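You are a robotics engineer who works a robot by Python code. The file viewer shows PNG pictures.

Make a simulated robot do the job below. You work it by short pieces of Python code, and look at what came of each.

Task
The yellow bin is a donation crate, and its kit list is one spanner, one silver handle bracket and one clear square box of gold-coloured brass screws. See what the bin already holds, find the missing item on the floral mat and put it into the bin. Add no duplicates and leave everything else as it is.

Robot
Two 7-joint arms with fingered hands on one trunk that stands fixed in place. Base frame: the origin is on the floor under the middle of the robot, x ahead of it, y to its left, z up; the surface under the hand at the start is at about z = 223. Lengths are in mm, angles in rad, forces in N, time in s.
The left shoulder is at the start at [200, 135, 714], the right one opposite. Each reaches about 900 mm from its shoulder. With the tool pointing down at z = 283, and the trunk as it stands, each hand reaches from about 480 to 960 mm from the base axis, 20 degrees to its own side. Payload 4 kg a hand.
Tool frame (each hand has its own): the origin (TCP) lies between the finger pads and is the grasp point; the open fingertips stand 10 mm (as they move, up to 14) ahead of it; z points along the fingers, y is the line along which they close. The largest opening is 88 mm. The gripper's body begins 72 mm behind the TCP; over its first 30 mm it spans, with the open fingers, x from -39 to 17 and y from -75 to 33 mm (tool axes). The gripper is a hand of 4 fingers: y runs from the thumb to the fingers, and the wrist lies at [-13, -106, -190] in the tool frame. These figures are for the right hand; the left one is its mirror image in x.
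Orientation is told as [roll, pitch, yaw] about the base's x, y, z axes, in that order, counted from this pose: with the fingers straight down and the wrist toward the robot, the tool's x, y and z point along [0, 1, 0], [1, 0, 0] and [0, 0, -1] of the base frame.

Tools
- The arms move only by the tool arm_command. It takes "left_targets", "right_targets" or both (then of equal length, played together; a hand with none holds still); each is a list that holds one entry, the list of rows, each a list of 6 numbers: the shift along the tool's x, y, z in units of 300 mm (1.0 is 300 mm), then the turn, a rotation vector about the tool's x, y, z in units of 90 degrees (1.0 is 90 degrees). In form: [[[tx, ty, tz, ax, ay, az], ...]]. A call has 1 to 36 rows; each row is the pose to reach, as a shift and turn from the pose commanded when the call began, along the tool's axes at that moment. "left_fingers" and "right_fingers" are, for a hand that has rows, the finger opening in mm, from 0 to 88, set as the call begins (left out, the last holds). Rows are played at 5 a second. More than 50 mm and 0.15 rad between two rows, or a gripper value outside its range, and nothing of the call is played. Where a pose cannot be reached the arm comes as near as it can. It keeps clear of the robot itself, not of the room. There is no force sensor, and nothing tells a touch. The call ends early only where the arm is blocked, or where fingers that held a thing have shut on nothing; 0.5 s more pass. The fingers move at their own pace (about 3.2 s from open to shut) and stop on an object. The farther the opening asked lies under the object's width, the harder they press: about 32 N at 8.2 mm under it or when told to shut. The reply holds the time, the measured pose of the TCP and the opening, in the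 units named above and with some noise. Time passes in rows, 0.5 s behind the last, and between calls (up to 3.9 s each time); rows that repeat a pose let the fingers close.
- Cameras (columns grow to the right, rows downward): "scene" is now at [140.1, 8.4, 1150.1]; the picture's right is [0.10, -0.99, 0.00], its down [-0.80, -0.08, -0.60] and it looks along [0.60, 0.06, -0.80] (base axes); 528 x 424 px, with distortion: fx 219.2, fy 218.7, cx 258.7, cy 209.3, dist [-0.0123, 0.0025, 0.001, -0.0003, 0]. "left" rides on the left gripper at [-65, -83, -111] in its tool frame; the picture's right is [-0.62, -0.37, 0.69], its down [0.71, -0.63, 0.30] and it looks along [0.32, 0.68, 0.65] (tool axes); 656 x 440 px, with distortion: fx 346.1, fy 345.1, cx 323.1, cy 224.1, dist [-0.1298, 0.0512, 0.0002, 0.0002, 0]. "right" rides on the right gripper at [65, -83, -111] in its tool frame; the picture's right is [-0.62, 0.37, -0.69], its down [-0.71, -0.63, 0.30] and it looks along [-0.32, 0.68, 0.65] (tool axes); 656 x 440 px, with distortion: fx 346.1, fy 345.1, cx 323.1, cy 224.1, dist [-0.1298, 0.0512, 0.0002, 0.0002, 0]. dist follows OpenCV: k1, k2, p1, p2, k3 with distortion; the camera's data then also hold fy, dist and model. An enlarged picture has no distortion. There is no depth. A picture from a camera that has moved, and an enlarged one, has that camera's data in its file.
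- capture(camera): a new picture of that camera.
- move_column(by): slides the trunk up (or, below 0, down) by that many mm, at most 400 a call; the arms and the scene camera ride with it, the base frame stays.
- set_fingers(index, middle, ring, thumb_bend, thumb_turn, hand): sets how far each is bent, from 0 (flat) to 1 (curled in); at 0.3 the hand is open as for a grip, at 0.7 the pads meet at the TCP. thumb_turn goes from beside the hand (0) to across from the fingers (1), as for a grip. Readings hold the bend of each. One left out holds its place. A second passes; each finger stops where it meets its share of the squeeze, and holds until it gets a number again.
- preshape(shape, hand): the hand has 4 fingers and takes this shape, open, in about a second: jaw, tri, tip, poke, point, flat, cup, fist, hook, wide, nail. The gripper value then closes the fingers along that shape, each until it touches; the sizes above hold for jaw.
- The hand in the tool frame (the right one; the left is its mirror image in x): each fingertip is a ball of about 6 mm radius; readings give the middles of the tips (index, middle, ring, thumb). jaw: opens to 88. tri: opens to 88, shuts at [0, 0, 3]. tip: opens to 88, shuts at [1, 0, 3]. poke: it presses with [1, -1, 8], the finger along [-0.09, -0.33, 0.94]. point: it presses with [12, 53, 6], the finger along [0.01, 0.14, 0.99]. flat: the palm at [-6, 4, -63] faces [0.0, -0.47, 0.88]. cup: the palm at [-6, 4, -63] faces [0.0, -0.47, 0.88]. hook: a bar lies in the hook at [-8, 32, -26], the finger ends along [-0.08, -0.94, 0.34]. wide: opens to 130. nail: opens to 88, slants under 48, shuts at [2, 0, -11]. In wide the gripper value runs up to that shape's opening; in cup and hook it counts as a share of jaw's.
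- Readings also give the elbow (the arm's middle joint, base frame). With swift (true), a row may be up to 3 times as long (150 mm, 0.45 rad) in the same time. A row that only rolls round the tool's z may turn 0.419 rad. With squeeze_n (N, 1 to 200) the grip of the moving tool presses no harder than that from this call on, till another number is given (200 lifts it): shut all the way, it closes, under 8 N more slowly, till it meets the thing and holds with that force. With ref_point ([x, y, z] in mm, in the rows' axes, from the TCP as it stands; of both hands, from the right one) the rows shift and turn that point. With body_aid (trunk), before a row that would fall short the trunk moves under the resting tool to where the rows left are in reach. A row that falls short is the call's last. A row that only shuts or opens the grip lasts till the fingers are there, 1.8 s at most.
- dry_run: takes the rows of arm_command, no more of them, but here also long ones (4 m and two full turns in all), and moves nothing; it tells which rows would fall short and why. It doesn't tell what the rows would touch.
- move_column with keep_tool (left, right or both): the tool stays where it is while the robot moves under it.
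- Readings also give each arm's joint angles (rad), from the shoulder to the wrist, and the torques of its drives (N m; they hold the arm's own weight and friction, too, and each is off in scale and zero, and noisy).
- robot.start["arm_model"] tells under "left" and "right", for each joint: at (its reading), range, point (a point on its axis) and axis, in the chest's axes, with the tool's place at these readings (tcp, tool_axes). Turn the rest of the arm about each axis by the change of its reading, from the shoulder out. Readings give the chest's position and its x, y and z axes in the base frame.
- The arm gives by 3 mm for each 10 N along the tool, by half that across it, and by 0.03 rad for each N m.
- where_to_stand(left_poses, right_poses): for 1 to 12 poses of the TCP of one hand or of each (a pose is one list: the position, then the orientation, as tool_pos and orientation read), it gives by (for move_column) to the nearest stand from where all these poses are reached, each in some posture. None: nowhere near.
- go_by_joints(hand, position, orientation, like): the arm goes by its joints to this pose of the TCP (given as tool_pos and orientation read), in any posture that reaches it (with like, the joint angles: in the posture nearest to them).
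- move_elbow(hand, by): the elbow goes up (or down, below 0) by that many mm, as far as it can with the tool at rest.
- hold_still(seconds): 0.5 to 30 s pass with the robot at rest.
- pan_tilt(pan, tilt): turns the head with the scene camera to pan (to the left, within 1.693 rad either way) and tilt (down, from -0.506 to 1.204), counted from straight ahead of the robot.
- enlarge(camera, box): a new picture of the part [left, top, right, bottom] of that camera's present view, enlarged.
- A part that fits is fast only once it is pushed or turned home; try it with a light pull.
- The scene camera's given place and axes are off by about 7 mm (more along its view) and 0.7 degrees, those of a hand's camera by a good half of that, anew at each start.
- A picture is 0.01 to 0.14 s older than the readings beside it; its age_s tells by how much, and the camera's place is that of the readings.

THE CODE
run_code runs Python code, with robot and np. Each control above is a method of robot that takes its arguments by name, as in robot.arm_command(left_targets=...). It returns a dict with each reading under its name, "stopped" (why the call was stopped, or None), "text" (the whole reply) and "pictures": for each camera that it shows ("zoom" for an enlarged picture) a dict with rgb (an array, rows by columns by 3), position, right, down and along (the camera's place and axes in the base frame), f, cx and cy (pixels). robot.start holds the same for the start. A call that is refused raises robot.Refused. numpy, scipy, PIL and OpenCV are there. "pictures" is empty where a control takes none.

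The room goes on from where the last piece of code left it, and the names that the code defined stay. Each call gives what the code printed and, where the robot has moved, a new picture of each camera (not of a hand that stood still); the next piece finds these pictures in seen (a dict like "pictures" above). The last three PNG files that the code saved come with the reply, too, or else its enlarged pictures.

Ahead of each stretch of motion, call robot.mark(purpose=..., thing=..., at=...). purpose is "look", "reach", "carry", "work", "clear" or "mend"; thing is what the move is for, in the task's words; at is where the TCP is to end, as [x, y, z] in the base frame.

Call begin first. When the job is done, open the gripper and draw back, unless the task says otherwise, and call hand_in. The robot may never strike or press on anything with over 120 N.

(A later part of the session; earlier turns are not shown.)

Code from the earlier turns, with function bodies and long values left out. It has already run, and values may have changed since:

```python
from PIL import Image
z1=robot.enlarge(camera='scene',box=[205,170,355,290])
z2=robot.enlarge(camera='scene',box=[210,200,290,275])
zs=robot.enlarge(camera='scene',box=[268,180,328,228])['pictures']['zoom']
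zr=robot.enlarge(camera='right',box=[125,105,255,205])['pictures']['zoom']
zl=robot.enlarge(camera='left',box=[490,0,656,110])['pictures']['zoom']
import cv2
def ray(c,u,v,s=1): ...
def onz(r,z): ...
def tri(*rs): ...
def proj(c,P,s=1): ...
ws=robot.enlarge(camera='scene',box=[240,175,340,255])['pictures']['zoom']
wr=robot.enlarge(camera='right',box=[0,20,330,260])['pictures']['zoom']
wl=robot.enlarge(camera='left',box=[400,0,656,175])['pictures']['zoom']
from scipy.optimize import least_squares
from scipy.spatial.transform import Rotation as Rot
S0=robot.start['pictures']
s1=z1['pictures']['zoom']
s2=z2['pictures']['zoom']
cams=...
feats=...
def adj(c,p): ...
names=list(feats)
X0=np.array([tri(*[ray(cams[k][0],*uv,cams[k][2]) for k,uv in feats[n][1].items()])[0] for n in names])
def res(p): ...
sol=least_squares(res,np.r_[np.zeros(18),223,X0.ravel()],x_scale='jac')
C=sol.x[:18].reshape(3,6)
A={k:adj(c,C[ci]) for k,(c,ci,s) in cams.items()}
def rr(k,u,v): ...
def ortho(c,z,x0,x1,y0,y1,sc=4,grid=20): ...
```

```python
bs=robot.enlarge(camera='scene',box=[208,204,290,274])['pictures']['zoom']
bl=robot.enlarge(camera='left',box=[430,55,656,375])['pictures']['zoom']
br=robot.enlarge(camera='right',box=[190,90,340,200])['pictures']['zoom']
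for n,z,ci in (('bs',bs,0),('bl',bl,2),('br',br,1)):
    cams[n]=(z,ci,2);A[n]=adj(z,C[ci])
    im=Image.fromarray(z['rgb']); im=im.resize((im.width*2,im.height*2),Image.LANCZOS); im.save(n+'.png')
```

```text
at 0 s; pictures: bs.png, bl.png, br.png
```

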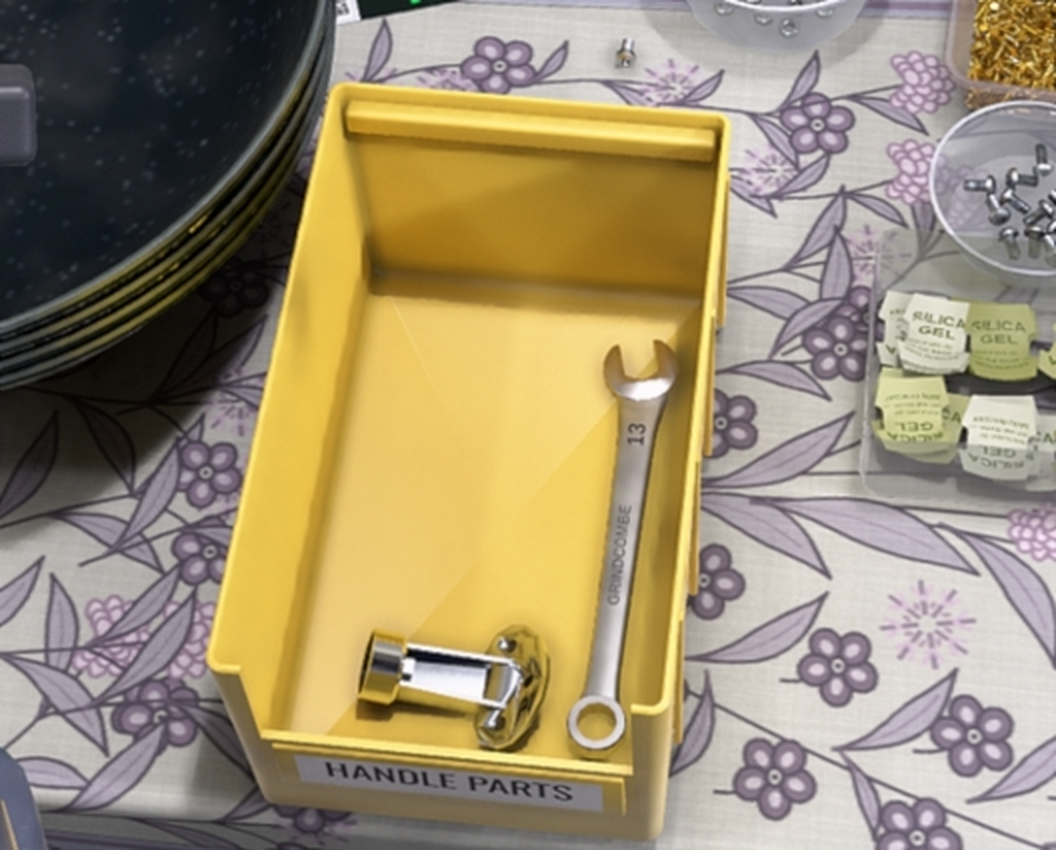

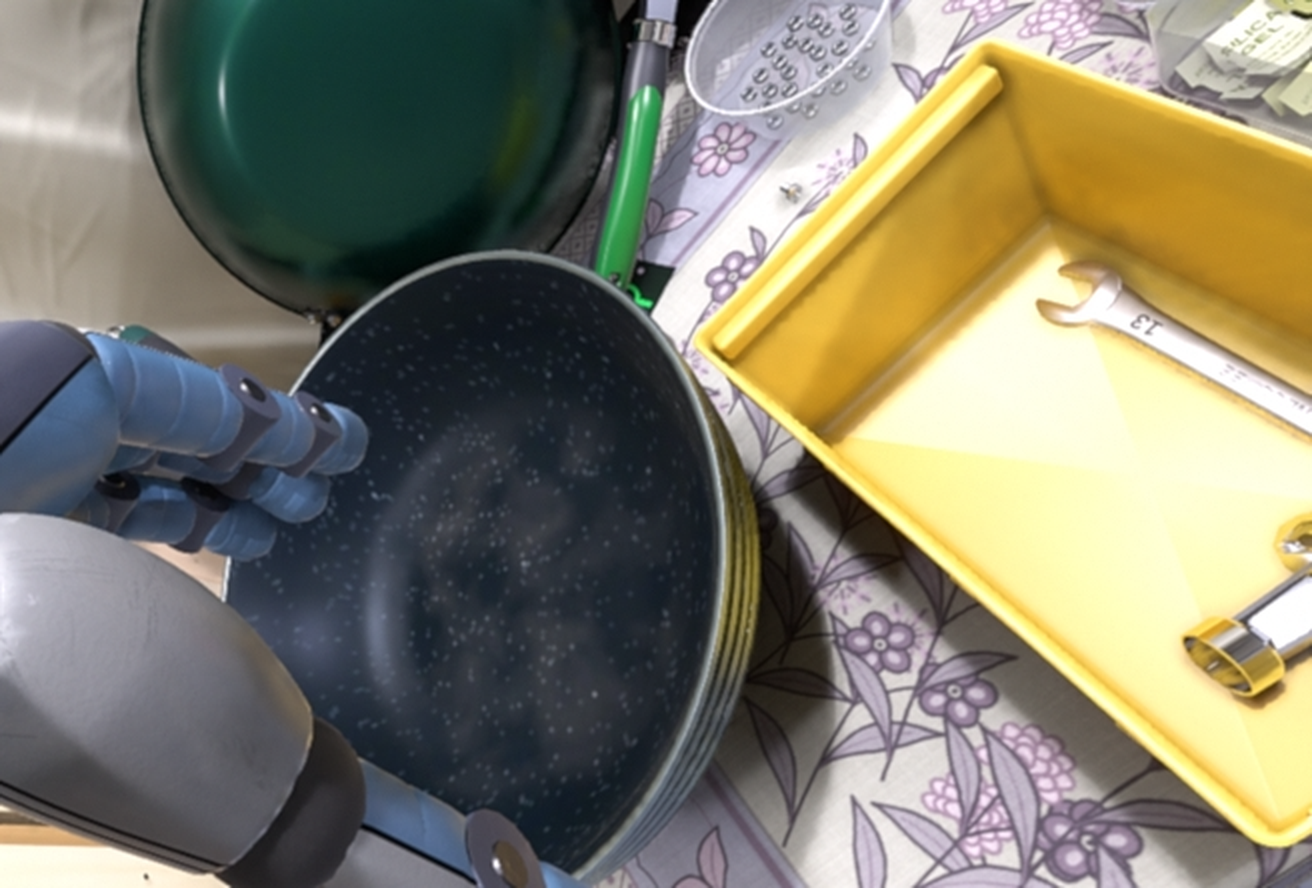

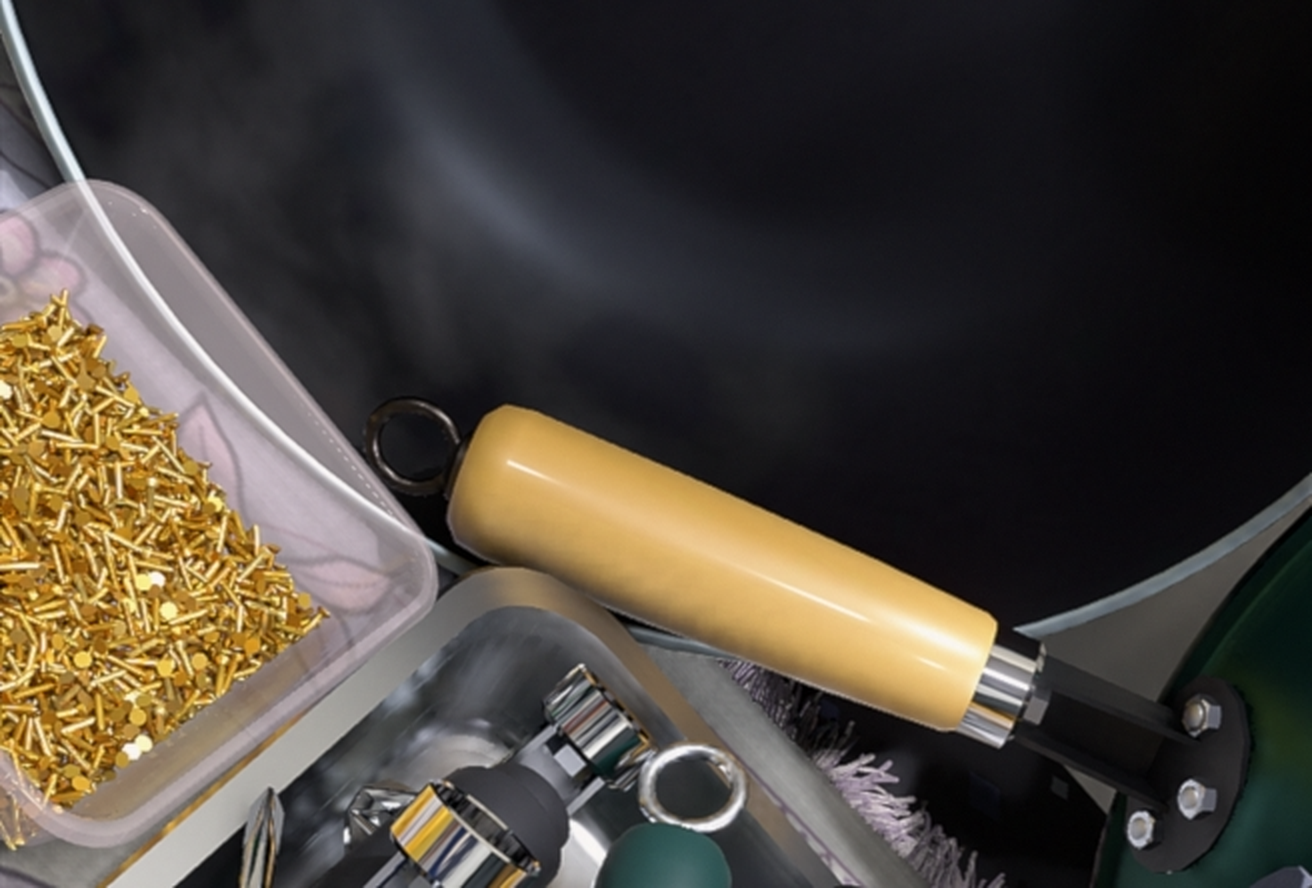

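```python
print('rim BL',tri(rr('bs',331,82),rr('bl',690,338)))
print('rim BR',tri(rr('bs',731,114),rr('bl',985,36)))
print('rim FL',tri(rr('bs',206,668),rr('bl',1280,852)))
print('rim FR',onz(rr('bs',670,713),347))
print('lip',tri(rr('bs',712,150),rr('bl',1000,75)),tri(rr('bs',349,121),rr('bl',728,356)))
for n,uv in dict(fBL=(368,292),fBR=(698,310),fFL=(286,730),spL=(604,372),spN=(620,410),spRing=(568,720),sp_mid=(603,560),brk1=(378,630),brk2=(520,626),brk3=(358,690)).items():
    print(n,onz(rr('bs',*uv),226),onz(rr('bs',*uv),245))
print('floorBR',onz(rr('bl',1048,222),225))
print('bracket ring',tri(rr('bs',366,666),rr('bl',1218,667)))
Image.fromarray(ortho(A['bs'],226,470,760,20,230,sc=3.4)).save('o1.png')
Image.fromarray(ortho(A['bl'],226,470,760,20,230,sc=3.4)).save('o2.png')
# wok rim circle fit
obs=[('ws',281,10),('ws',300,75),('ws',335,132),('ws',420,195),('ws',480,217),('ws',550,226),('ws',620,220),('ws',900,10),('ws',880,55),
('wr',750,10),('wr',728,120),('wr',728,200),('wr',750,300),('wr',790,380),('wr',850,455),('wr',910,505),('wr',1250,543),('wr',1300,515),
('wl',5,135),('wl',90,185),('wl',200,212),('wl',290,212),('wl',500,130),('wl',580,65),('wl',630,8),
('R',385,65),('R',375,15),('R',375,118)]
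def wres(p):
    c=p[:3];n=np.array([-np.cos(p[3])*np.cos(p[4]),np.cos(p[3])*np.sin(p[4]),np.sin(p[3])]);r=[]
    for k,u,v in obs:
        o,d=rr(k,u,v);P=o+d*((c-o)@n)/(d@n);r.append(np.linalg.norm(P-c)-p[5])
    return r
w=least_squares(wres,[1020,-90,350,.7,0,160]);print(w.x,w.cost)
c=w.x[:3];n=np.array([-np.cos(w.x[3])*np.cos(w.x[4]),np.cos(w.x[3])*np.sin(w.x[4]),np.sin(w.x[3])])
dn=np.array([0,0,-1.]);dn-=n*(dn@n);dn/=np.linalg.norm(dn);print('low',c+dn*w.x[5],'top',c-dn*w.x[5])
print(robot.start['arm_model']['right'])
```

```text
rim BL (array([711.5, 193.5, 354.6]), [0.9, 0.9])
rim BR (array([716.7,  45.1, 346.7]), [0.1, 0.1])
rim FL (array([480.7, 193.5, 348.2]), [0.1, 0.1])
rim FR [481.572  43.976 347.   ]
lip (array([707.1,  51.1, 336.3]), [0.1, 0.1]) (array([711. , 189. , 328.9]), [0.3, 0.3])
fBL [699.309 189.132 226.   ] [687.862 185.453 245.   ]
fBR [704.555  54.974 226.   ] [693.     54.069 245.   ]
fFL [511.527 187.416 226.   ] [503.962 183.773 245.   ]
spL [672.097  89.441 226.   ] [661.213  87.822 245.   ]
spN [655.684  81.192 226.   ] [645.14   79.744 245.   ]
spRing [525.975  85.698 226.   ] [518.112  84.157 245.   ]
sp_mid [590.772  80.379 226.   ] [581.569  78.948 245.   ]
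brk1 [553.723 160.566 226.   ] [545.286 157.478 245.   ]
brk2 [560.791 108.081 226.   ] [552.208 106.077 245.   ]
brk3 [529.506 163.946 226.   ] [521.57  160.788 245.   ]
floorBR [709.342  53.704 225.   ]
bracket ring (array([533.4, 160.8, 238.7]), [0.4, 0.4])
[997.386 -91.34  366.314   0.384  -0.163 159.338] 28.257480728491583
low [ 938.438 -101.06   218.601] top [1056.334  -81.62   514.028]
{'at': [-0.24609, 0.40858, -0.53023, 2.4192, 2.30767, 0.42446, -2.42845], 'range': [[-2.16421, 2.16421], [-1.46608, 2.05949], [-2.56563, 2.56563], [0.03491, 2.56563], [-2.86234, 2.86234], [-2.00713, 2.00713], [-3.00197, 3.00197]], 'point': [[-0.8, -135.1, -149.5], [-1.0, -135.1, 0.5], [40.5, -124.6, 99.8], [170.4, -111.2, 318.8], [235.4, -144.7, 238.3], [300.9, -203.2, 39.5], [343.1, -203.2, -16.4]], 'axis': [[0.0014, 0.0001, -1.0], [-0.2436, 0.9699, -0.0002], [0.3841, 0.0967, 0.9182], [0.2403, 0.9497, -0.2005], [0.3012, -0.2694, -0.9147], [0.5218, -0.7563, 0.3945], [0.6031, 0.0, -0.7976]], 'slides': [False, False, False, False, False, False, False], 'tcp': [407.1, -190.6, -150.2], 'tool_axes': [[0.0, 1.0, 0.0001], [1.0, 0.0, 0.0017], [0.0017, 0.0001, -1.0]]}
at 0 s; pictures: o1.png, o2.png
```

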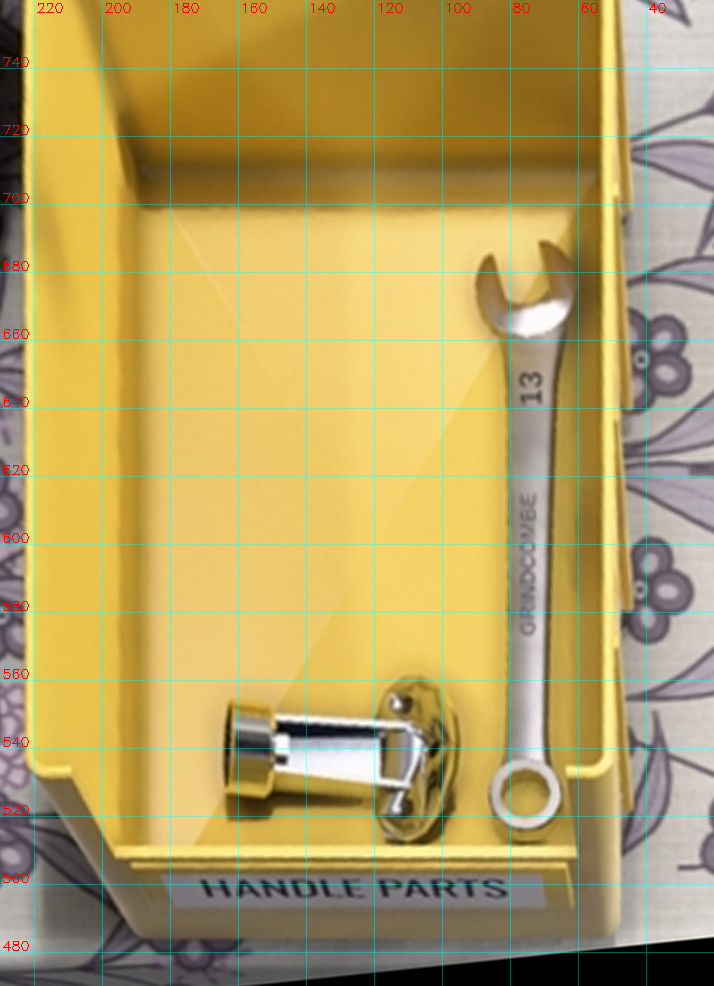

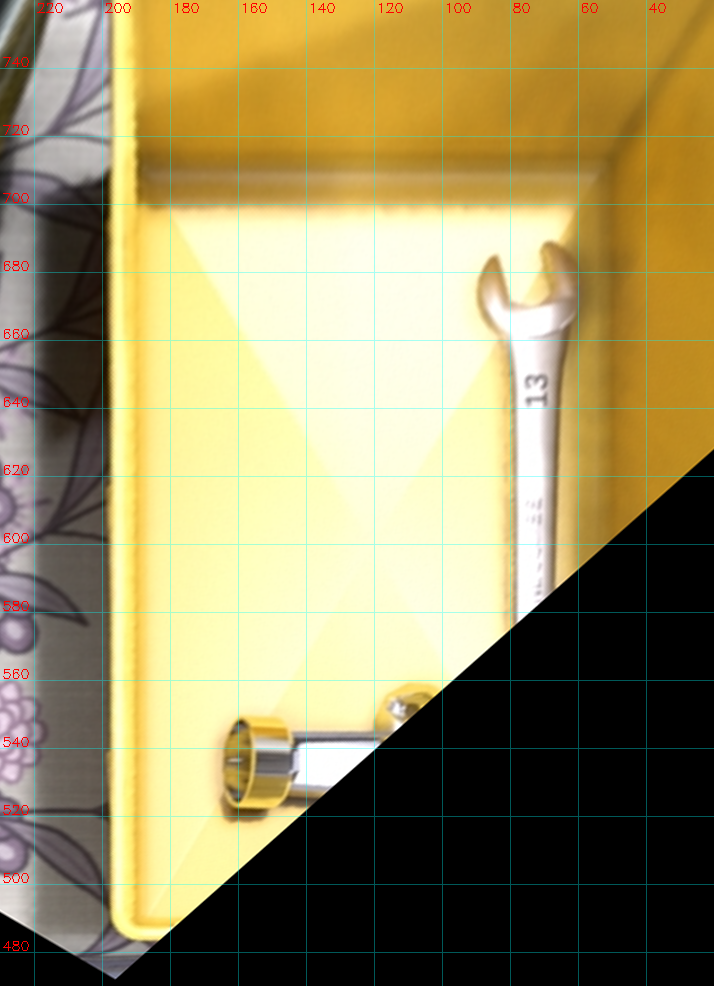

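```python
R0=np.array([[0,1,0],[1,0,0],[0,0,-1.]]).T
def Rof(rpy): return Rot.from_euler('xyz',rpy).as_matrix()@R0
cmdP=np.array(robot.start['right_tool_pos'],float); cmdR=Rof([0,0,0])
def rows_for(poses):
    out=[]
    for P,R in poses:
        out.append([float(a) for a in np.r_[cmdR.T@(P-cmdP)/300, Rot.from_matrix(cmdR.T@R).as_rotvec()/(np.pi/2)]])
    return [out]
def slerp(Ra,Rb,t): return Ra@Rot.from_rotvec(t*Rot.from_matrix(Ra.T@Rb).as_rotvec()).as_matrix()
def bez(pts,t):
    p=[np.array(a,float) for a in pts]
    while len(p)>1: p=[a+(b-a)*t for a,b in zip(p,p[1:])]
    return p[0]
def ease(n): 
    t=np.arange(1,n+1)/n; return t*t*(3-2*t)
def play(poses,**kw):
    global cmdP,cmdR,last
    last=robot.arm_command(right_targets=rows_for(poses),**kw)
    cmdP,cmdR=np.array(poses[-1][0],float),poses[-1][1]
    for k in ('stopped','time','right_tool_pos','right_orientation','right_grip_width','right_fingertips','right_bend','right_joint torques','chest position'): print(k,last.get(k))
    return last
Rg=Rof([0,np.radians(4),np.radians(14)])
print(Rg)
print(robot.dry_run(right_targets=rows_for([(np.array([850,-100,320.]),Rg),(np.array([858,-100,240.]),Rg),(np.array([850,-100,400.]),Rg),(np.array([618,123,400.]),Rg),(np.array([618,123,245.]),Rg)]))['text'])
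robot.mark(purpose='reach',thing='clear square box of brass screws',at=[858,-100,243])
r=robot.preshape(shape='wide',hand='right');print(r['text'])
```

```text
[[-0.242  0.968 -0.068]
 [ 0.97   0.241 -0.017]
 [ 0.    -0.07  -0.998]]
every row is in reach
right fingertips at the last pose, as now bent (base frame): [[663.0, 140.0, 240.0], [668.0, 127.0, 239.0], [671.0, 113.0, 242.0], [569.0, 111.0, 248.0]]
time: 0.9
left_tool_pos: [556.4, 259.0, 558.2]
left_orientation: [0.0, 0.002, 0.0]
left_grip_width: 87.7
left_shape: jaw
left_bend: [0.3, 0.3, 0.3, 0.3, 0.97]
left_fingertips: [[-4.4, 48.9, 1.6], [8.9, 48.8, 2.6], [23.1, 50.5, 0.2], [0.3, -50.0, 0.8]]
left_joint angles: [0.255, 0.346, -0.271, 2.501, 2.204, 0.469, -2.627]
left_joint torques: [0.27, -9.36, 0.07, -3.09, 0.16, 0.45, -0.06]
left_elbow: [348.6, 183.7, 1039.7]
right_tool_pos: [608.3, -191.2, 561.8]
right_orientation: [-0.001, 0.001, -0.001]
right_grip_width: 128.4
right_shape: wide
right_bend: [0.13, 0.16, 0.15, 0.0, 1.0]
right_fingertips: [[5.0, 69.9, -12.0], [-9.2, 70.4, -10.1], [-22.1, 68.3, -11.7], [-0.6, -70.5, -11.7]]
right_joint angles: [-0.246, 0.407, -0.531, 2.421, 2.306, 0.422, -2.428]
right_joint torques: [-0.56, -11.09, -2.27, -2.58, 0.33, 0.51, -0.06]
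right_elbow: [372.8, -112.3, 1032.0]
trunk travel left (down, up): [-169.0, 601.0]
chest position: [202.2, 1.3, 714.5]
chest axes: [[1.0, 0.0, -0.0014], [0.0, 1.0, -0.0001], [0.0014, 0.0001, 1.0]]
head pan, tilt: [0.105, 0.925]
at 1 s; pictures: scene, right
```

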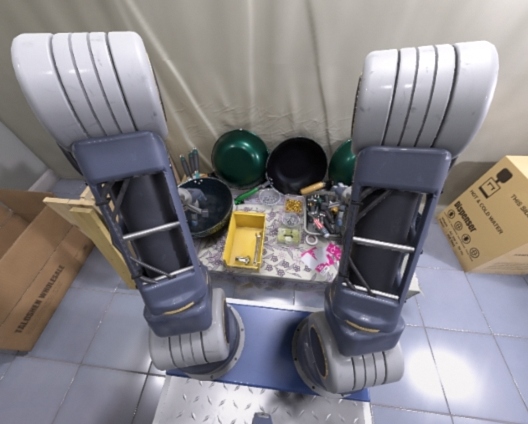

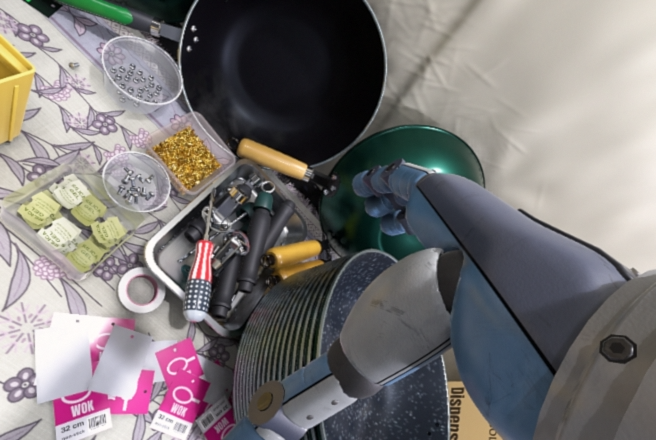

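```python
TC=dict(position=np.array([65,-83,-111.]),right=R0.T@S0['right']['right'],down=R0.T@S0['right']['down'],along=R0.T@S0['right']['along'],f=346.1,fy=345.1,cx=323.1,cy=224.1,dist=S0['right']['dist'])
def onx(r,x): o,d=r; return (o+d*(x-o[0])/d[0]).round(1)
for n,uv,x in [('jaw tip',(249,396),.9),('jaw IP',(265,372),8),('jaw MCP',(335,352),1),('CMC',(455,272),3),('wide IP',(266,401),7),('wide MCP',(345,378),1),
   ('jaw idx tip',(333,214),5),('wide idx tip',(366,184),5)]:
    print(n,onx(ray(TC,*uv),x))
print(proj(TC,np.array(robot.start['right_fingertips'])),proj(TC,np.array(r['right_fingertips'])))
a=Image.fromarray(S0['right']['rgb'][140:440,200:520]).resize((800,750),Image.LANCZOS)
b=Image.fromarray(seen['right']['rgb'][140:440,200:520]).resize((800,750),Image.LANCZOS)
im=Image.new('RGB',(1600,750));im.paste(a,(0,0));im.paste(b,(800,0));im.save('hand.png')
z=robot.enlarge(camera='scene',box=[310,175,380,235])['pictures']['zoom']
Image.fromarray(z['rgb']).resize((1056,850),Image.LANCZOS).save('hs.png')
```

```text
jaw tip [  0.9 -51.3   0. ]
jaw IP [  8.  -46.5 -14. ]
jaw MCP [  1.  -35.6 -33.8]
CMC [  3.  -14.8 -71.4]
wide IP [  7.  -55.5 -20.6]
wide MCP [  1.  -44.4 -41.9]
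jaw idx tip [ 5.  49.1  4.9]
wide idx tip [  5.   67.1 -11.5]
[[337.523 213.054]
 [351.63  229.83 ]
 [371.159 245.49 ]
 [248.975 392.872]] [[368.164 180.881]
 [380.313 200.563]
 [394.343 218.318]
 [242.367 460.695]]
at 1 s; pictures: hand.png, hs.png
```

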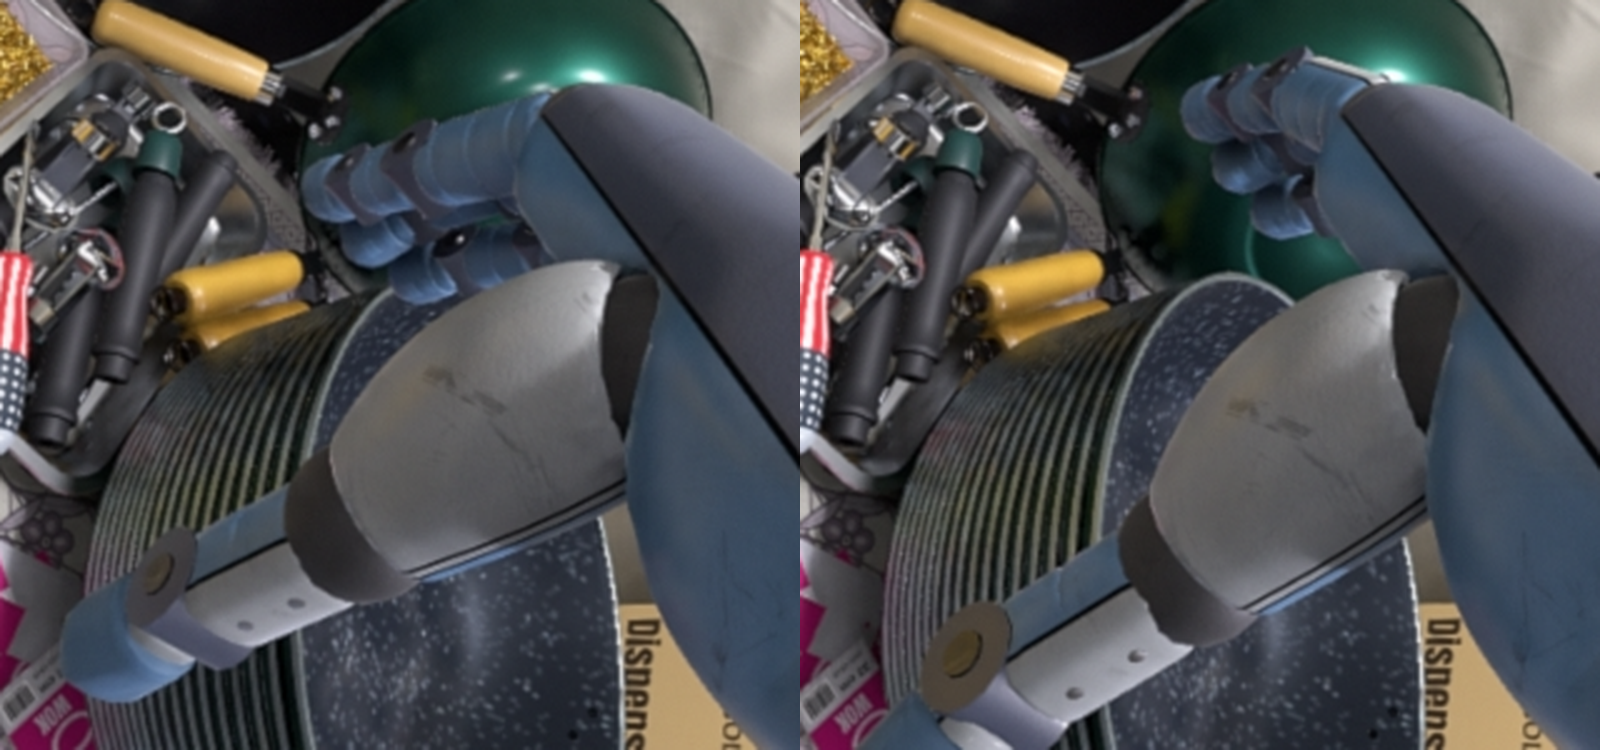

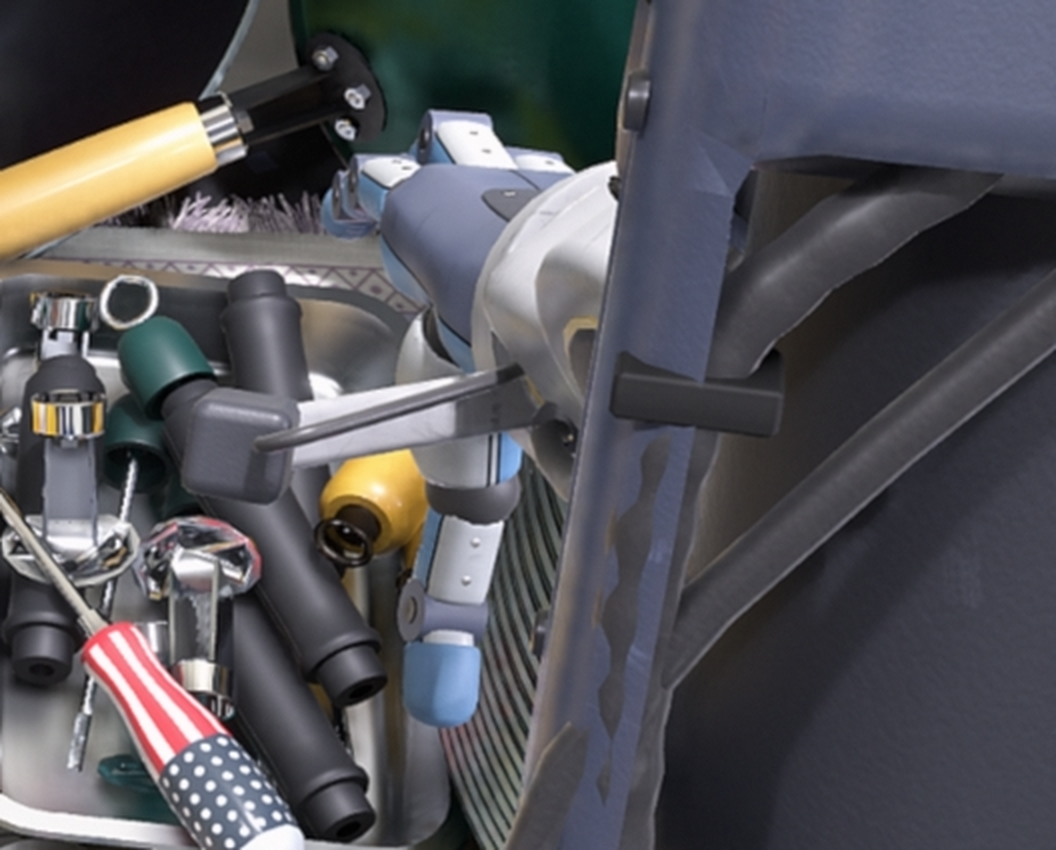

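```python
for ph in (0,5,10,14,18,22):
    o=[0,float(np.radians(ph)),float(np.radians(-4))]
    print(ph,robot.where_to_stand(right_poses=[[908,-76,246]+o,[900,-76,300]+o])['text'])
    print('   ',robot.dry_run(right_targets=rows_for([(np.array([900,-76,300.]),Rof(o)),(np.array([908,-76,246.]),Rof(o))]))['text'])
Image.fromarray(ortho(adj(S0['scene'],C[0]),330,450,1000,-500,500,sc=1.3,grid=50)).save('o1.png')
Image.fromarray(ortho(adj(S0['left'],C[2]),330,450,1000,0,500,sc=1.3,grid=50)).save('o2.png')
Image.fromarray(ortho(adj(S0['right'],C[1]),330,450,1000,-500,0,sc=1.3,grid=50)).save('o3.png')
```

```text
0 by: -100.0
    every row is in reach
right fingertips at the last pose, as now bent (base frame): [[978.0, -75.0, 259.0], [977.0, -89.0, 257.0], [975.0, -103.0, 259.0], [837.0, -72.0, 259.0]]
5 by: -100.0
    every row is in reach
right fingertips at the last pose, as now bent (base frame): [[979.0, -75.0, 252.0], [977.0, -89.0, 251.0], [975.0, -103.0, 253.0], [839.0, -72.0, 265.0]]
10 by: None
    right hand would fall short: row 2 (row 2: the arm is stretched; short by 9.0 mm and 0.0 rad; the last pose is in reach with the trunk moved by -50.0 mm; with body_aid the robot looks for a place from which the rows are in reach)
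right fingertips at the last pose, as now bent (base frame): [[979.0, -76.0, 246.0], [977.0, -89.0, 244.0], [976.0, -103.0, 247.0], [841.0, -72.0, 271.0]]
14 by: None
    right hand would fall short: row 2 (row 2: the arm is stretched; short by 33.0 mm and 0.0 rad; the last pose is in reach with the trunk moved by -50.0 mm; with body_aid the robot looks for a place from which the rows are in reach)
right fingertips at the last pose, as now bent (base frame): [[979.0, -75.0, 241.0], [977.0, -89.0, 239.0], [975.0, -103.0, 242.0], [842.0, -72.0, 275.0]]
18 by: None
    right hand would fall short: row 1, 2 (row 1: the arm is stretched; short by 4.0 mm and 0.0 rad; the last pose is in reach with the trunk moved by -100.0 mm; with body_aid the robot looks for a place from which the rows are in reach)
right fingertips at the last pose, as now bent (base frame): [[979.0, -75.0, 236.0], [976.0, -89.0, 235.0], [975.0, -103.0, 237.0], [845.0, -72.0, 280.0]]
22 by: None
    right hand would fall short: row 1, 2 (row 1: the arm is stretched; short by 17.0 mm and 0.017 rad; no clear posture reaches the last pose from here; with body_aid the robot looks for a place from which the rows are in reach)
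right fingertips at the last pose, as now bent (base frame): [[978.0, -75.0, 231.0], [975.0, -89.0, 230.0], [974.0, -103.0, 232.0], [847.0, -72.0, 284.0]]
at 1 s; pictures: scene, o1.png, o2.png, o3.png
```

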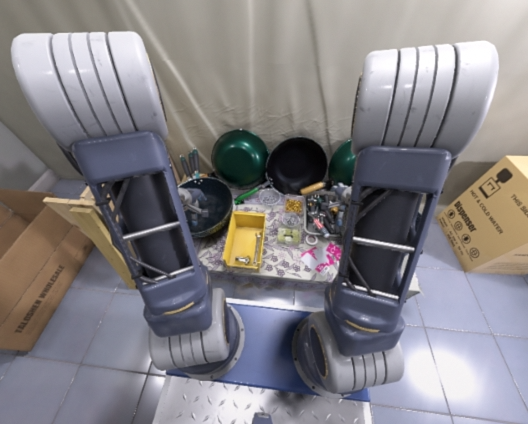

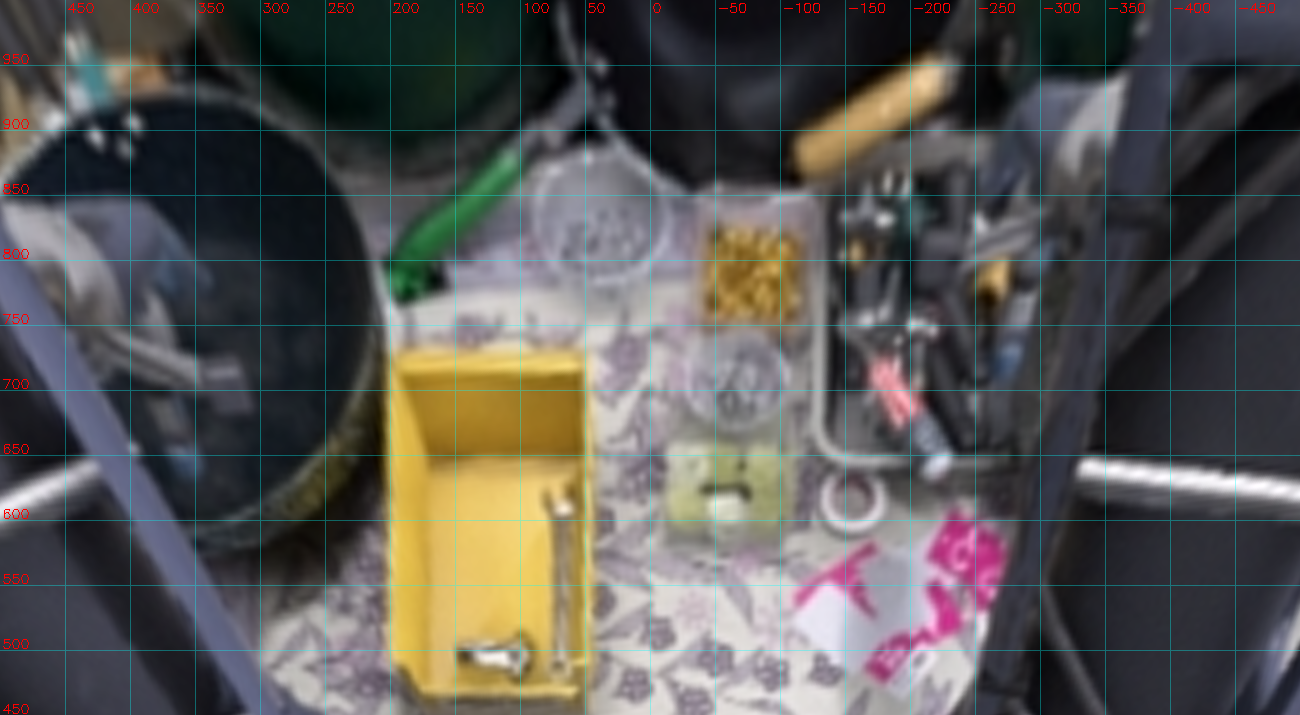

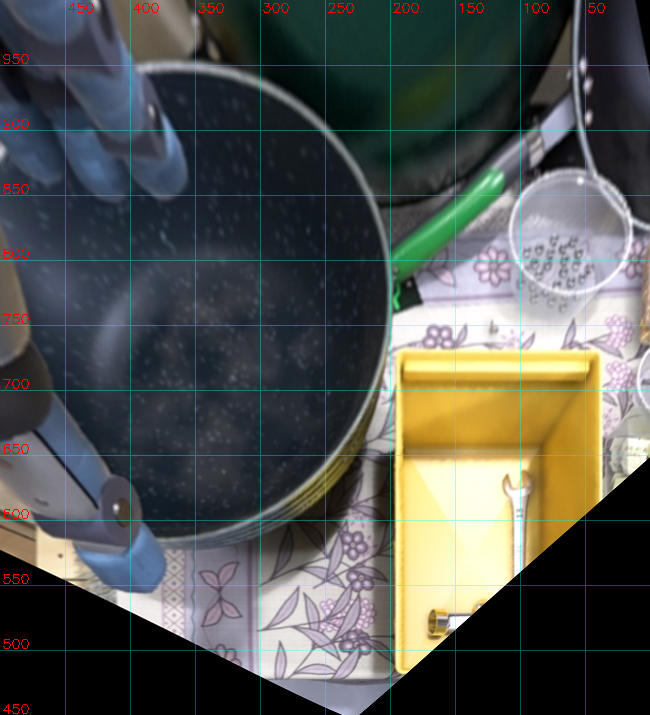

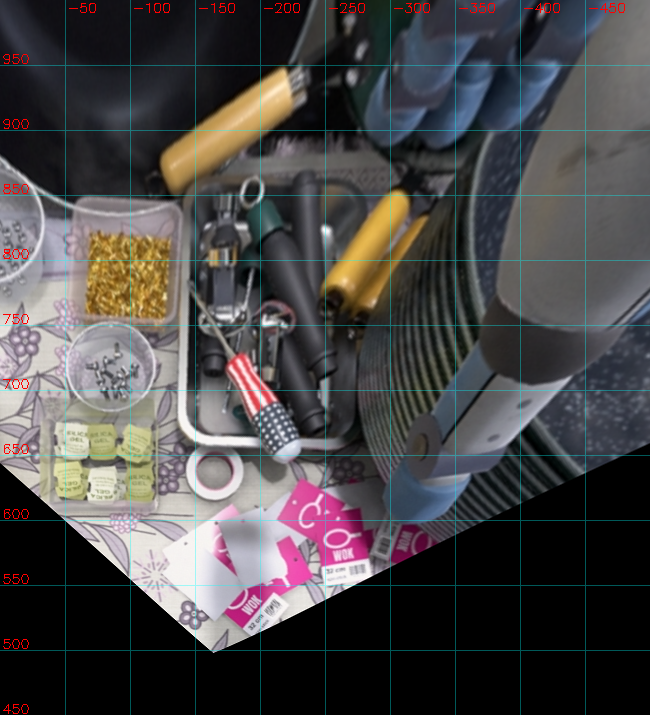

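```python
Rg=Rof([0,np.radians(14),np.radians(-4)])
P1=np.array([903,-78,400.])
ts=ease(14)
poses=[(bez([cmdP,[780,-110,530],P1],t),slerp(cmdR,Rg,t)) for t in ts]
print(np.linalg.norm(np.diff([cmdP]+[p for p,_ in poses],axis=0),axis=1).max())
d=robot.dry_run(right_targets=rows_for(poses+[(np.array([909,-78,344.]),Rg)]));print(d['text'])
if d['text'].startswith('every row'):
    robot.mark(purpose='reach',thing='clear square box of brass screws',at=[908,-78,248])
    play(poses,right_fingers=26)
    V1=last['pictures']['right'] if 'right' in last['pictures'] else robot.capture(camera='right')['pictures']['right']; st1=last
```

```text
37.853832660882375
every row is in reach
right fingertips at the last pose, as now bent (base frame): [[980.0, -77.0, 339.0], [978.0, -91.0, 337.0], [976.0, -105.0, 340.0], [843.0, -74.0, 373.0]]
stopped None
time 4.9
right_tool_pos [902.7, -78.1, 401.5]
right_orientation [-0.005, 0.246, -0.069]
right_grip_width 24.9
right_fingertips [[5.6, 19.3, 4.4], [-8.8, 17.9, 3.0], [-22.2, 19.6, -0.3], [-0.5, -18.4, 1.5]]
right_bend [0.58, 0.59, 0.58, 0.59, 1.0]
right_joint torques [-1.16, -22.36, 2.83, -3.71, 0.15, 0.36, -0.04]
chest position [202.4, 1.3, 714.1]
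at 5 s; pictures: scene, right
```

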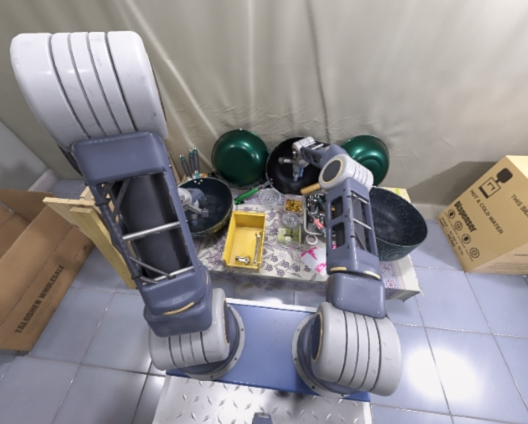

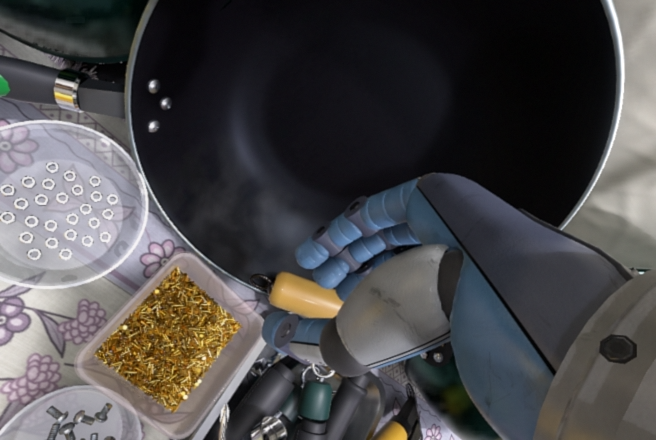

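```python
v1=robot.enlarge(camera='right',box=[0,215,335,440])['pictures']['zoom']
Image.fromarray(v1['rgb']).resize((v1['rgb'].shape[1]*2,v1['rgb'].shape[0]*2),Image.LANCZOS).save('v1.png')
v1b=robot.enlarge(camera='right',box=[0,50,240,210])['pictures']['zoom']
Image.fromarray(v1b['rgb']).resize((v1b['rgb'].shape[1]*2,v1b['rgb'].shape[0]*2),Image.LANCZOS).save('v1b.png')
h1=robot.enlarge(camera='scene',box=[265,125,355,225])['pictures']['zoom']
Image.fromarray(h1['rgb']).resize((1056,850),Image.LANCZOS).save('h1.png')
```

```text
at 5 s; pictures: v1.png, v1b.png, h1.png
```

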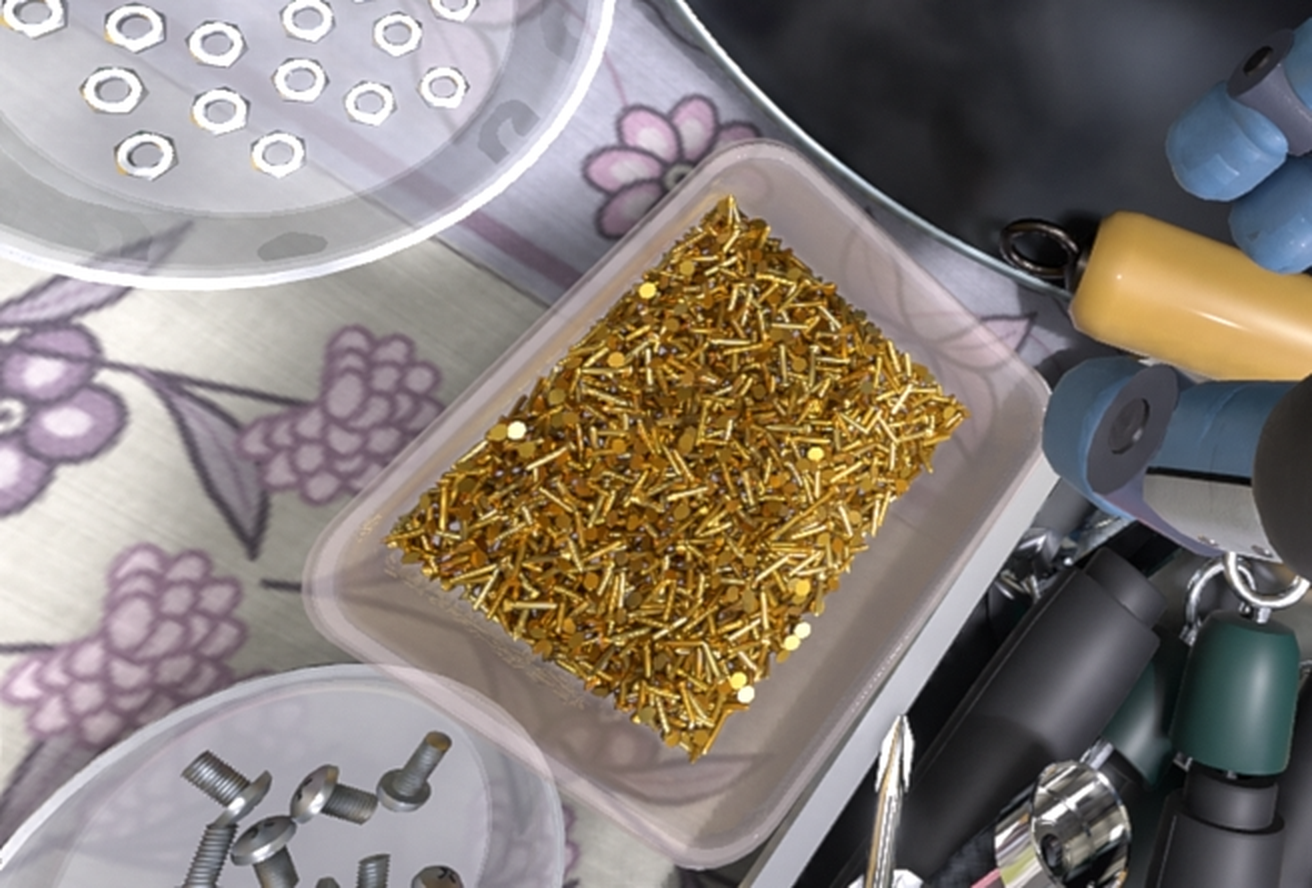

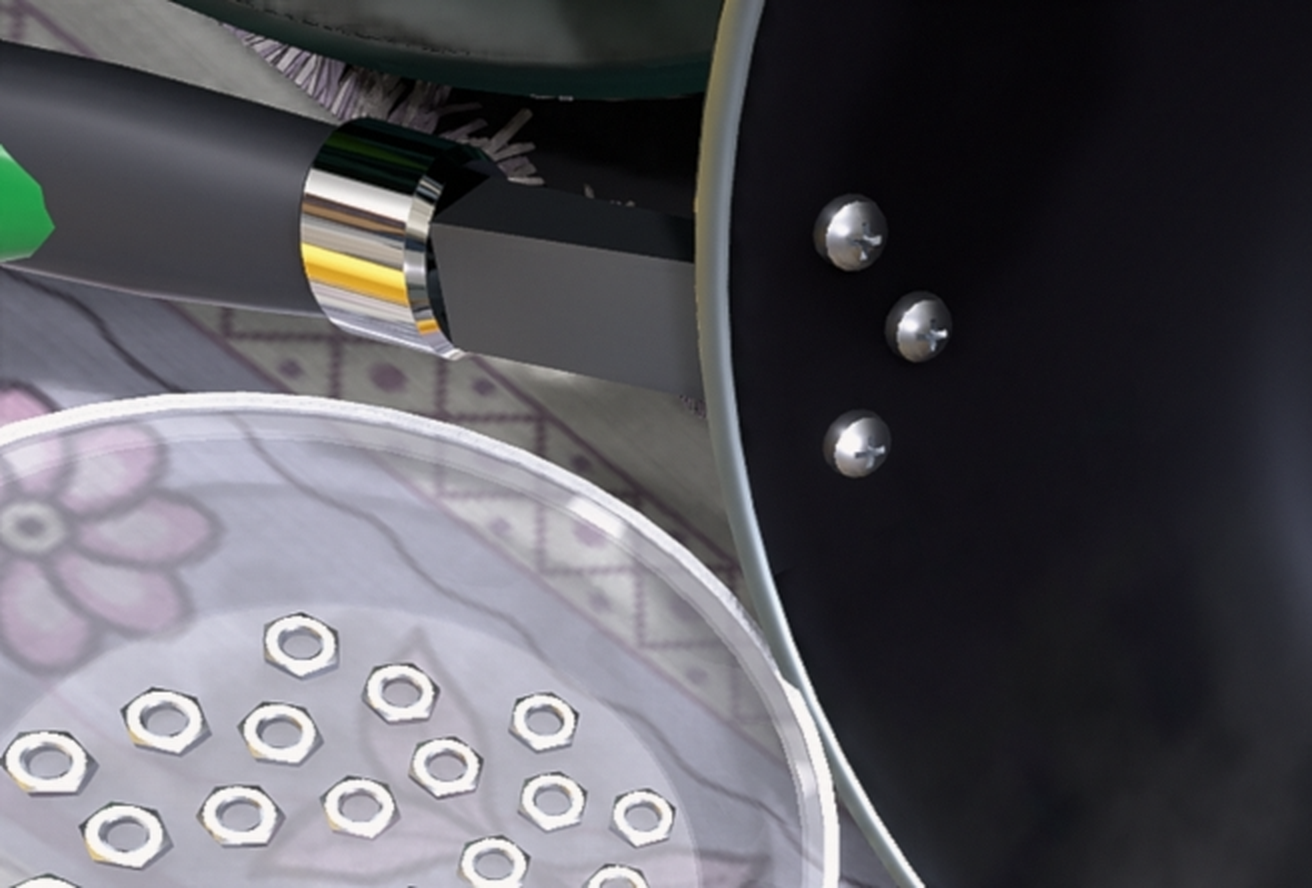

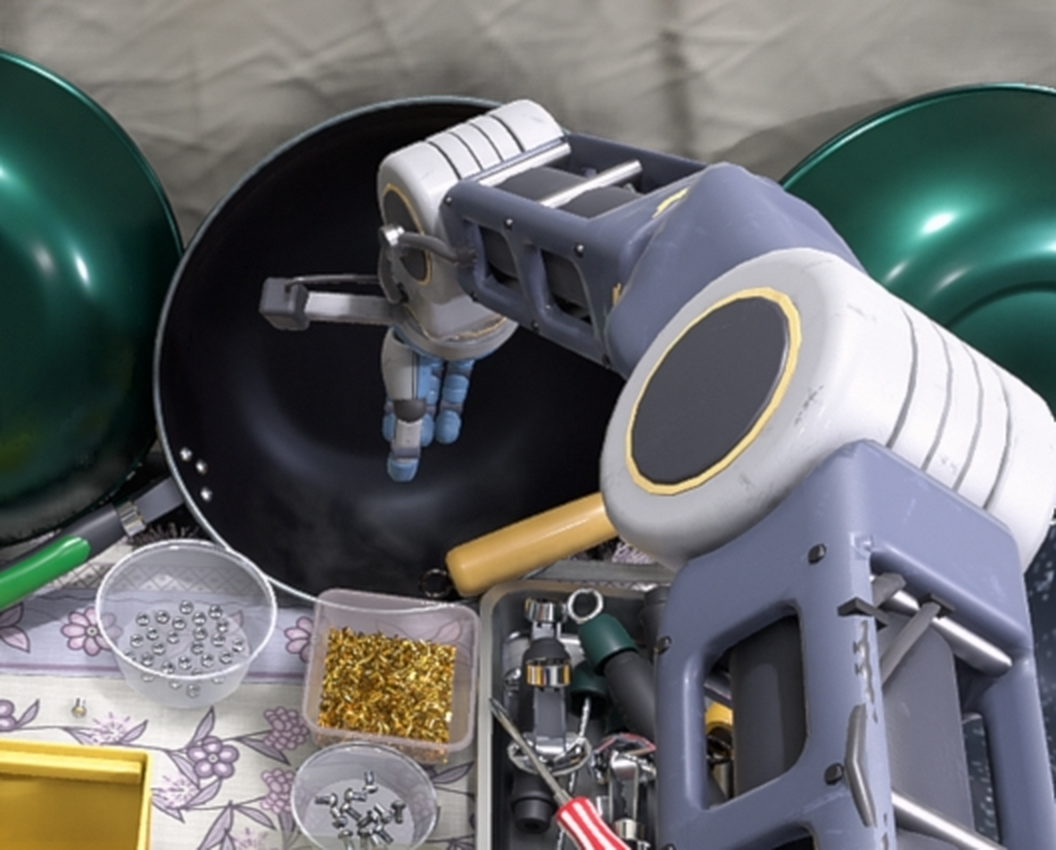

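```python
cams['v1']=(v1,3,2);cams['v1b']=(v1b,3,2);cams['h1']=(h1,0,2)
feats['F1'][1]['v1']=(683,180);feats['F2'][1]['v1b']=(29,526);feats['F4'][1]['v1']=(7,414)
feats['r1'][1]['v1b']=(851,233);feats['r2'][1]['v1b']=(920,327);feats['r3'][1]['v1b']=(858,443)
feats['stip'][1]['v1']=(438,742);feats['ring'][1]['v1']=(1040,248);feats['sdtip'][1]['v1']=(903,718)
feats['h2'][1]['v1']=(797,637); feats.pop('h1')
feats['fc1']=(0,{'zr':(666,205),'v1':(730,199)});feats['fc2']=(0,{'zr':(948,549),'v1':(967,411)})
feats['hd']=(0,{'zr':(428,349),'v1':(516,430)})
names=list(feats)
def adjc(c,m,p=np.zeros(6)):
    B=np.array([c['right'],c['down'],c['along']]).T
    return adj(c,np.r_[B@m[:3],B@m[3:]]+p)
mount={0:0,1:1,2:2,3:1}
X0=np.array([tri(*[ray(cams[k][0],*uv,cams[k][2]) for k,uv in feats[n][1].items()])[0] for n in names])
def tipsW(st): return np.array(st['right_tool_pos'])+np.array(st['right_fingertips'])@Rof(st['right_orientation']).T
def res(p):
    M=p[:18].reshape(3,6);N=p[18:42].reshape(4,6); z0=p[42]; X=p[43:].reshape(-1,3); r=[]
    AA={k:adjc(c,M[mount[ci]],N[ci]) for k,(c,ci,s) in cams.items()}
    for i,n in enumerate(names):
        for k,uv in feats[n][1].items():
            s=cams[k][2]; r+=list((proj(AA[k],X[i],s)[0]-uv)/(2.0 if s==2 else 1.0))
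        if feats[n][0]: r.append((X[i,2]-z0)/0.3)
    r.append((z0-223)/2)
    r+=list((proj(AA['v1'],tipsW(st1)[0],2)[0]-(1218,148))/12)
    r+=list((proj(AA['h1'],tipsW(st1)[3],2)[0]-(402,468))/4)
    for ci,(a,b) in enumerate([(5,0.008),(2.5,0.005),(2.5,0.005)]):
        r+=list(M[ci,:3]/a)+list(M[ci,3:]/b)
    r+=list((N[:,:3]/0.4).ravel())+list((N[:,3:]/0.001).ravel())
    return np.array(r)
sol=least_squares(res,np.r_[np.zeros(42),223,X0.ravel()],x_scale='jac')
M=sol.x[:18].reshape(3,6);N=sol.x[18:42].reshape(4,6);print(M,sol.x[42],sol.cost)
for n,x in zip(names,sol.x[43:].reshape(-1,3)):print(n,x.round(1))
A={k:adjc(c,M[mount[ci]],N[ci]) for k,(c,ci,s) in cams.items()}
rim=[('v1',600,265),('v1',450,412),('v1',340,520),('v1',305,590),('v1',325,635),('v1',450,717),('v1',620,828),('v1',710,867),('v1',780,815),('v1',900,655),('v1',1020,492),('v1',1040,378),('v1',930,272),('v1',830,178),('v1',765,139),
('zr',480,180),('zr',330,255),('zr',630,106),('zr',700,82),('zr',800,152),('zr',900,272),('zr',1000,393),('zr',1069,510),('zr',950,628),('zr',800,752),('zr',700,803),('zr',260,330),
('zl',125,118),('zl',170,45),('zs',400,261),('zs',550,279),('zs',634,450),('zs',285,410)]
def sd(P,p):
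    c,s=np.cos(p[3]),np.sin(p[3]);q=np.abs(np.array([[c,s],[-s,c]])@(P[:2]-p[:2]))-(p[4:6]/2-p[6])
    return np.linalg.norm(np.maximum(q,0))+min(q.max(),0)-p[6]
bx=least_squares(lambda p:[sd(onz(rr(*o),p[2]),p) for o in rim],[858,-90,258,-.07,113,102,14]);print('box',bx.x,np.degrees(bx.x[3]),bx.fun.round(1))
print('rim BL',tri(rr('bs',331,82),rr('bl',690,338)),'BR',tri(rr('bs',731,114),rr('bl',985,36)),'FL',tri(rr('bs',206,668),rr('bl',1280,852)))
obs+=[('v1',700,35),('v1',780,128),('v1',870,198),('v1',970,255),('v1b',712,250),('v1b',770,640)]
w=least_squares(wres,w.x);c=w.x[:3];n=np.array([-np.cos(w.x[3])*np.cos(w.x[4]),np.cos(w.x[3])*np.sin(w.x[4]),np.sin(w.x[3])])
dn=np.array([0,0,-1.]);dn-=n*(dn@n);dn/=np.linalg.norm(dn);print('wok low',c+dn*w.x[5])
Image.fromarray(ortho(A['v1'],245,780,990,-180,20,sc=4.5,grid=10)).save('o1.png')
```

```text
[[-1.592 -2.991  9.03  -0.006 -0.007 -0.   ]
 [ 3.204 -0.402 -5.029  0.004 -0.003 -0.002]
 [-0.111 -0.775  1.621 -0.002 -0.001  0.002]] 222.86246413781095 17.073109565386254
F1 [902.5 -44.1 222.9]
F2 [894.1  98.5 222.9]
F3 [820.3 153.2 222.8]
F4 [803.5  14.  222.8]
F5 [ 527.5 -155.8  222.9]
F6 [ 566.2 -116.8  222.8]
scr [826.   99.4 227.9]
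r1 [966.5  46.7 316. ]
r2 [971.1  36.7 301.7]
r3 [956.7  32.  292.2]
binBR [713.7  47.7 348.3]
stip [793.5 -79.1 235. ]
ring [ 937.9 -117.4  244.8]
sdtip [ 838.1 -148.1  258.3]
ring2 [ 909.3 -205.1  268.8]
sp1 [681.2  86.7 231.1]
sp2 [687.1  70.5 228.3]
h2 [ 839.2 -126.7  235.6]
fc1 [903.4 -53.5 235.3]
fc2 [ 898.6 -130.8  233.3]
hd [843.4 -51.7 235. ]
box [857.396 -89.583 257.876  -0.066 113.105 101.863  13.903] -3.7938291841044376 [ 0.2  0.  -0.1  0.  -0.1 -0.1 -0.1 -0.4 -0.9 -0.2  0.2 -0.9 -0.3 -0.1
 -0.   0.2  0.2  0.1  0.1  0.4  0.7  0.9 -0.3 -0.3  0.9  0.7  0.3 -0.2
 -0.2 -0.4  0.1  0.2 -0.7]
rim BL (array([710.4, 193.9, 355.2]), [1.0, 1.0]) BR (array([716. ,  45.9, 347.3]), [0.1, 0.1]) FL (array([480.5, 193.6, 348.4]), [0.2, 0.2])
wok low [927.135 -96.815 228.656]
at 5 s; pictures: o1.png
```

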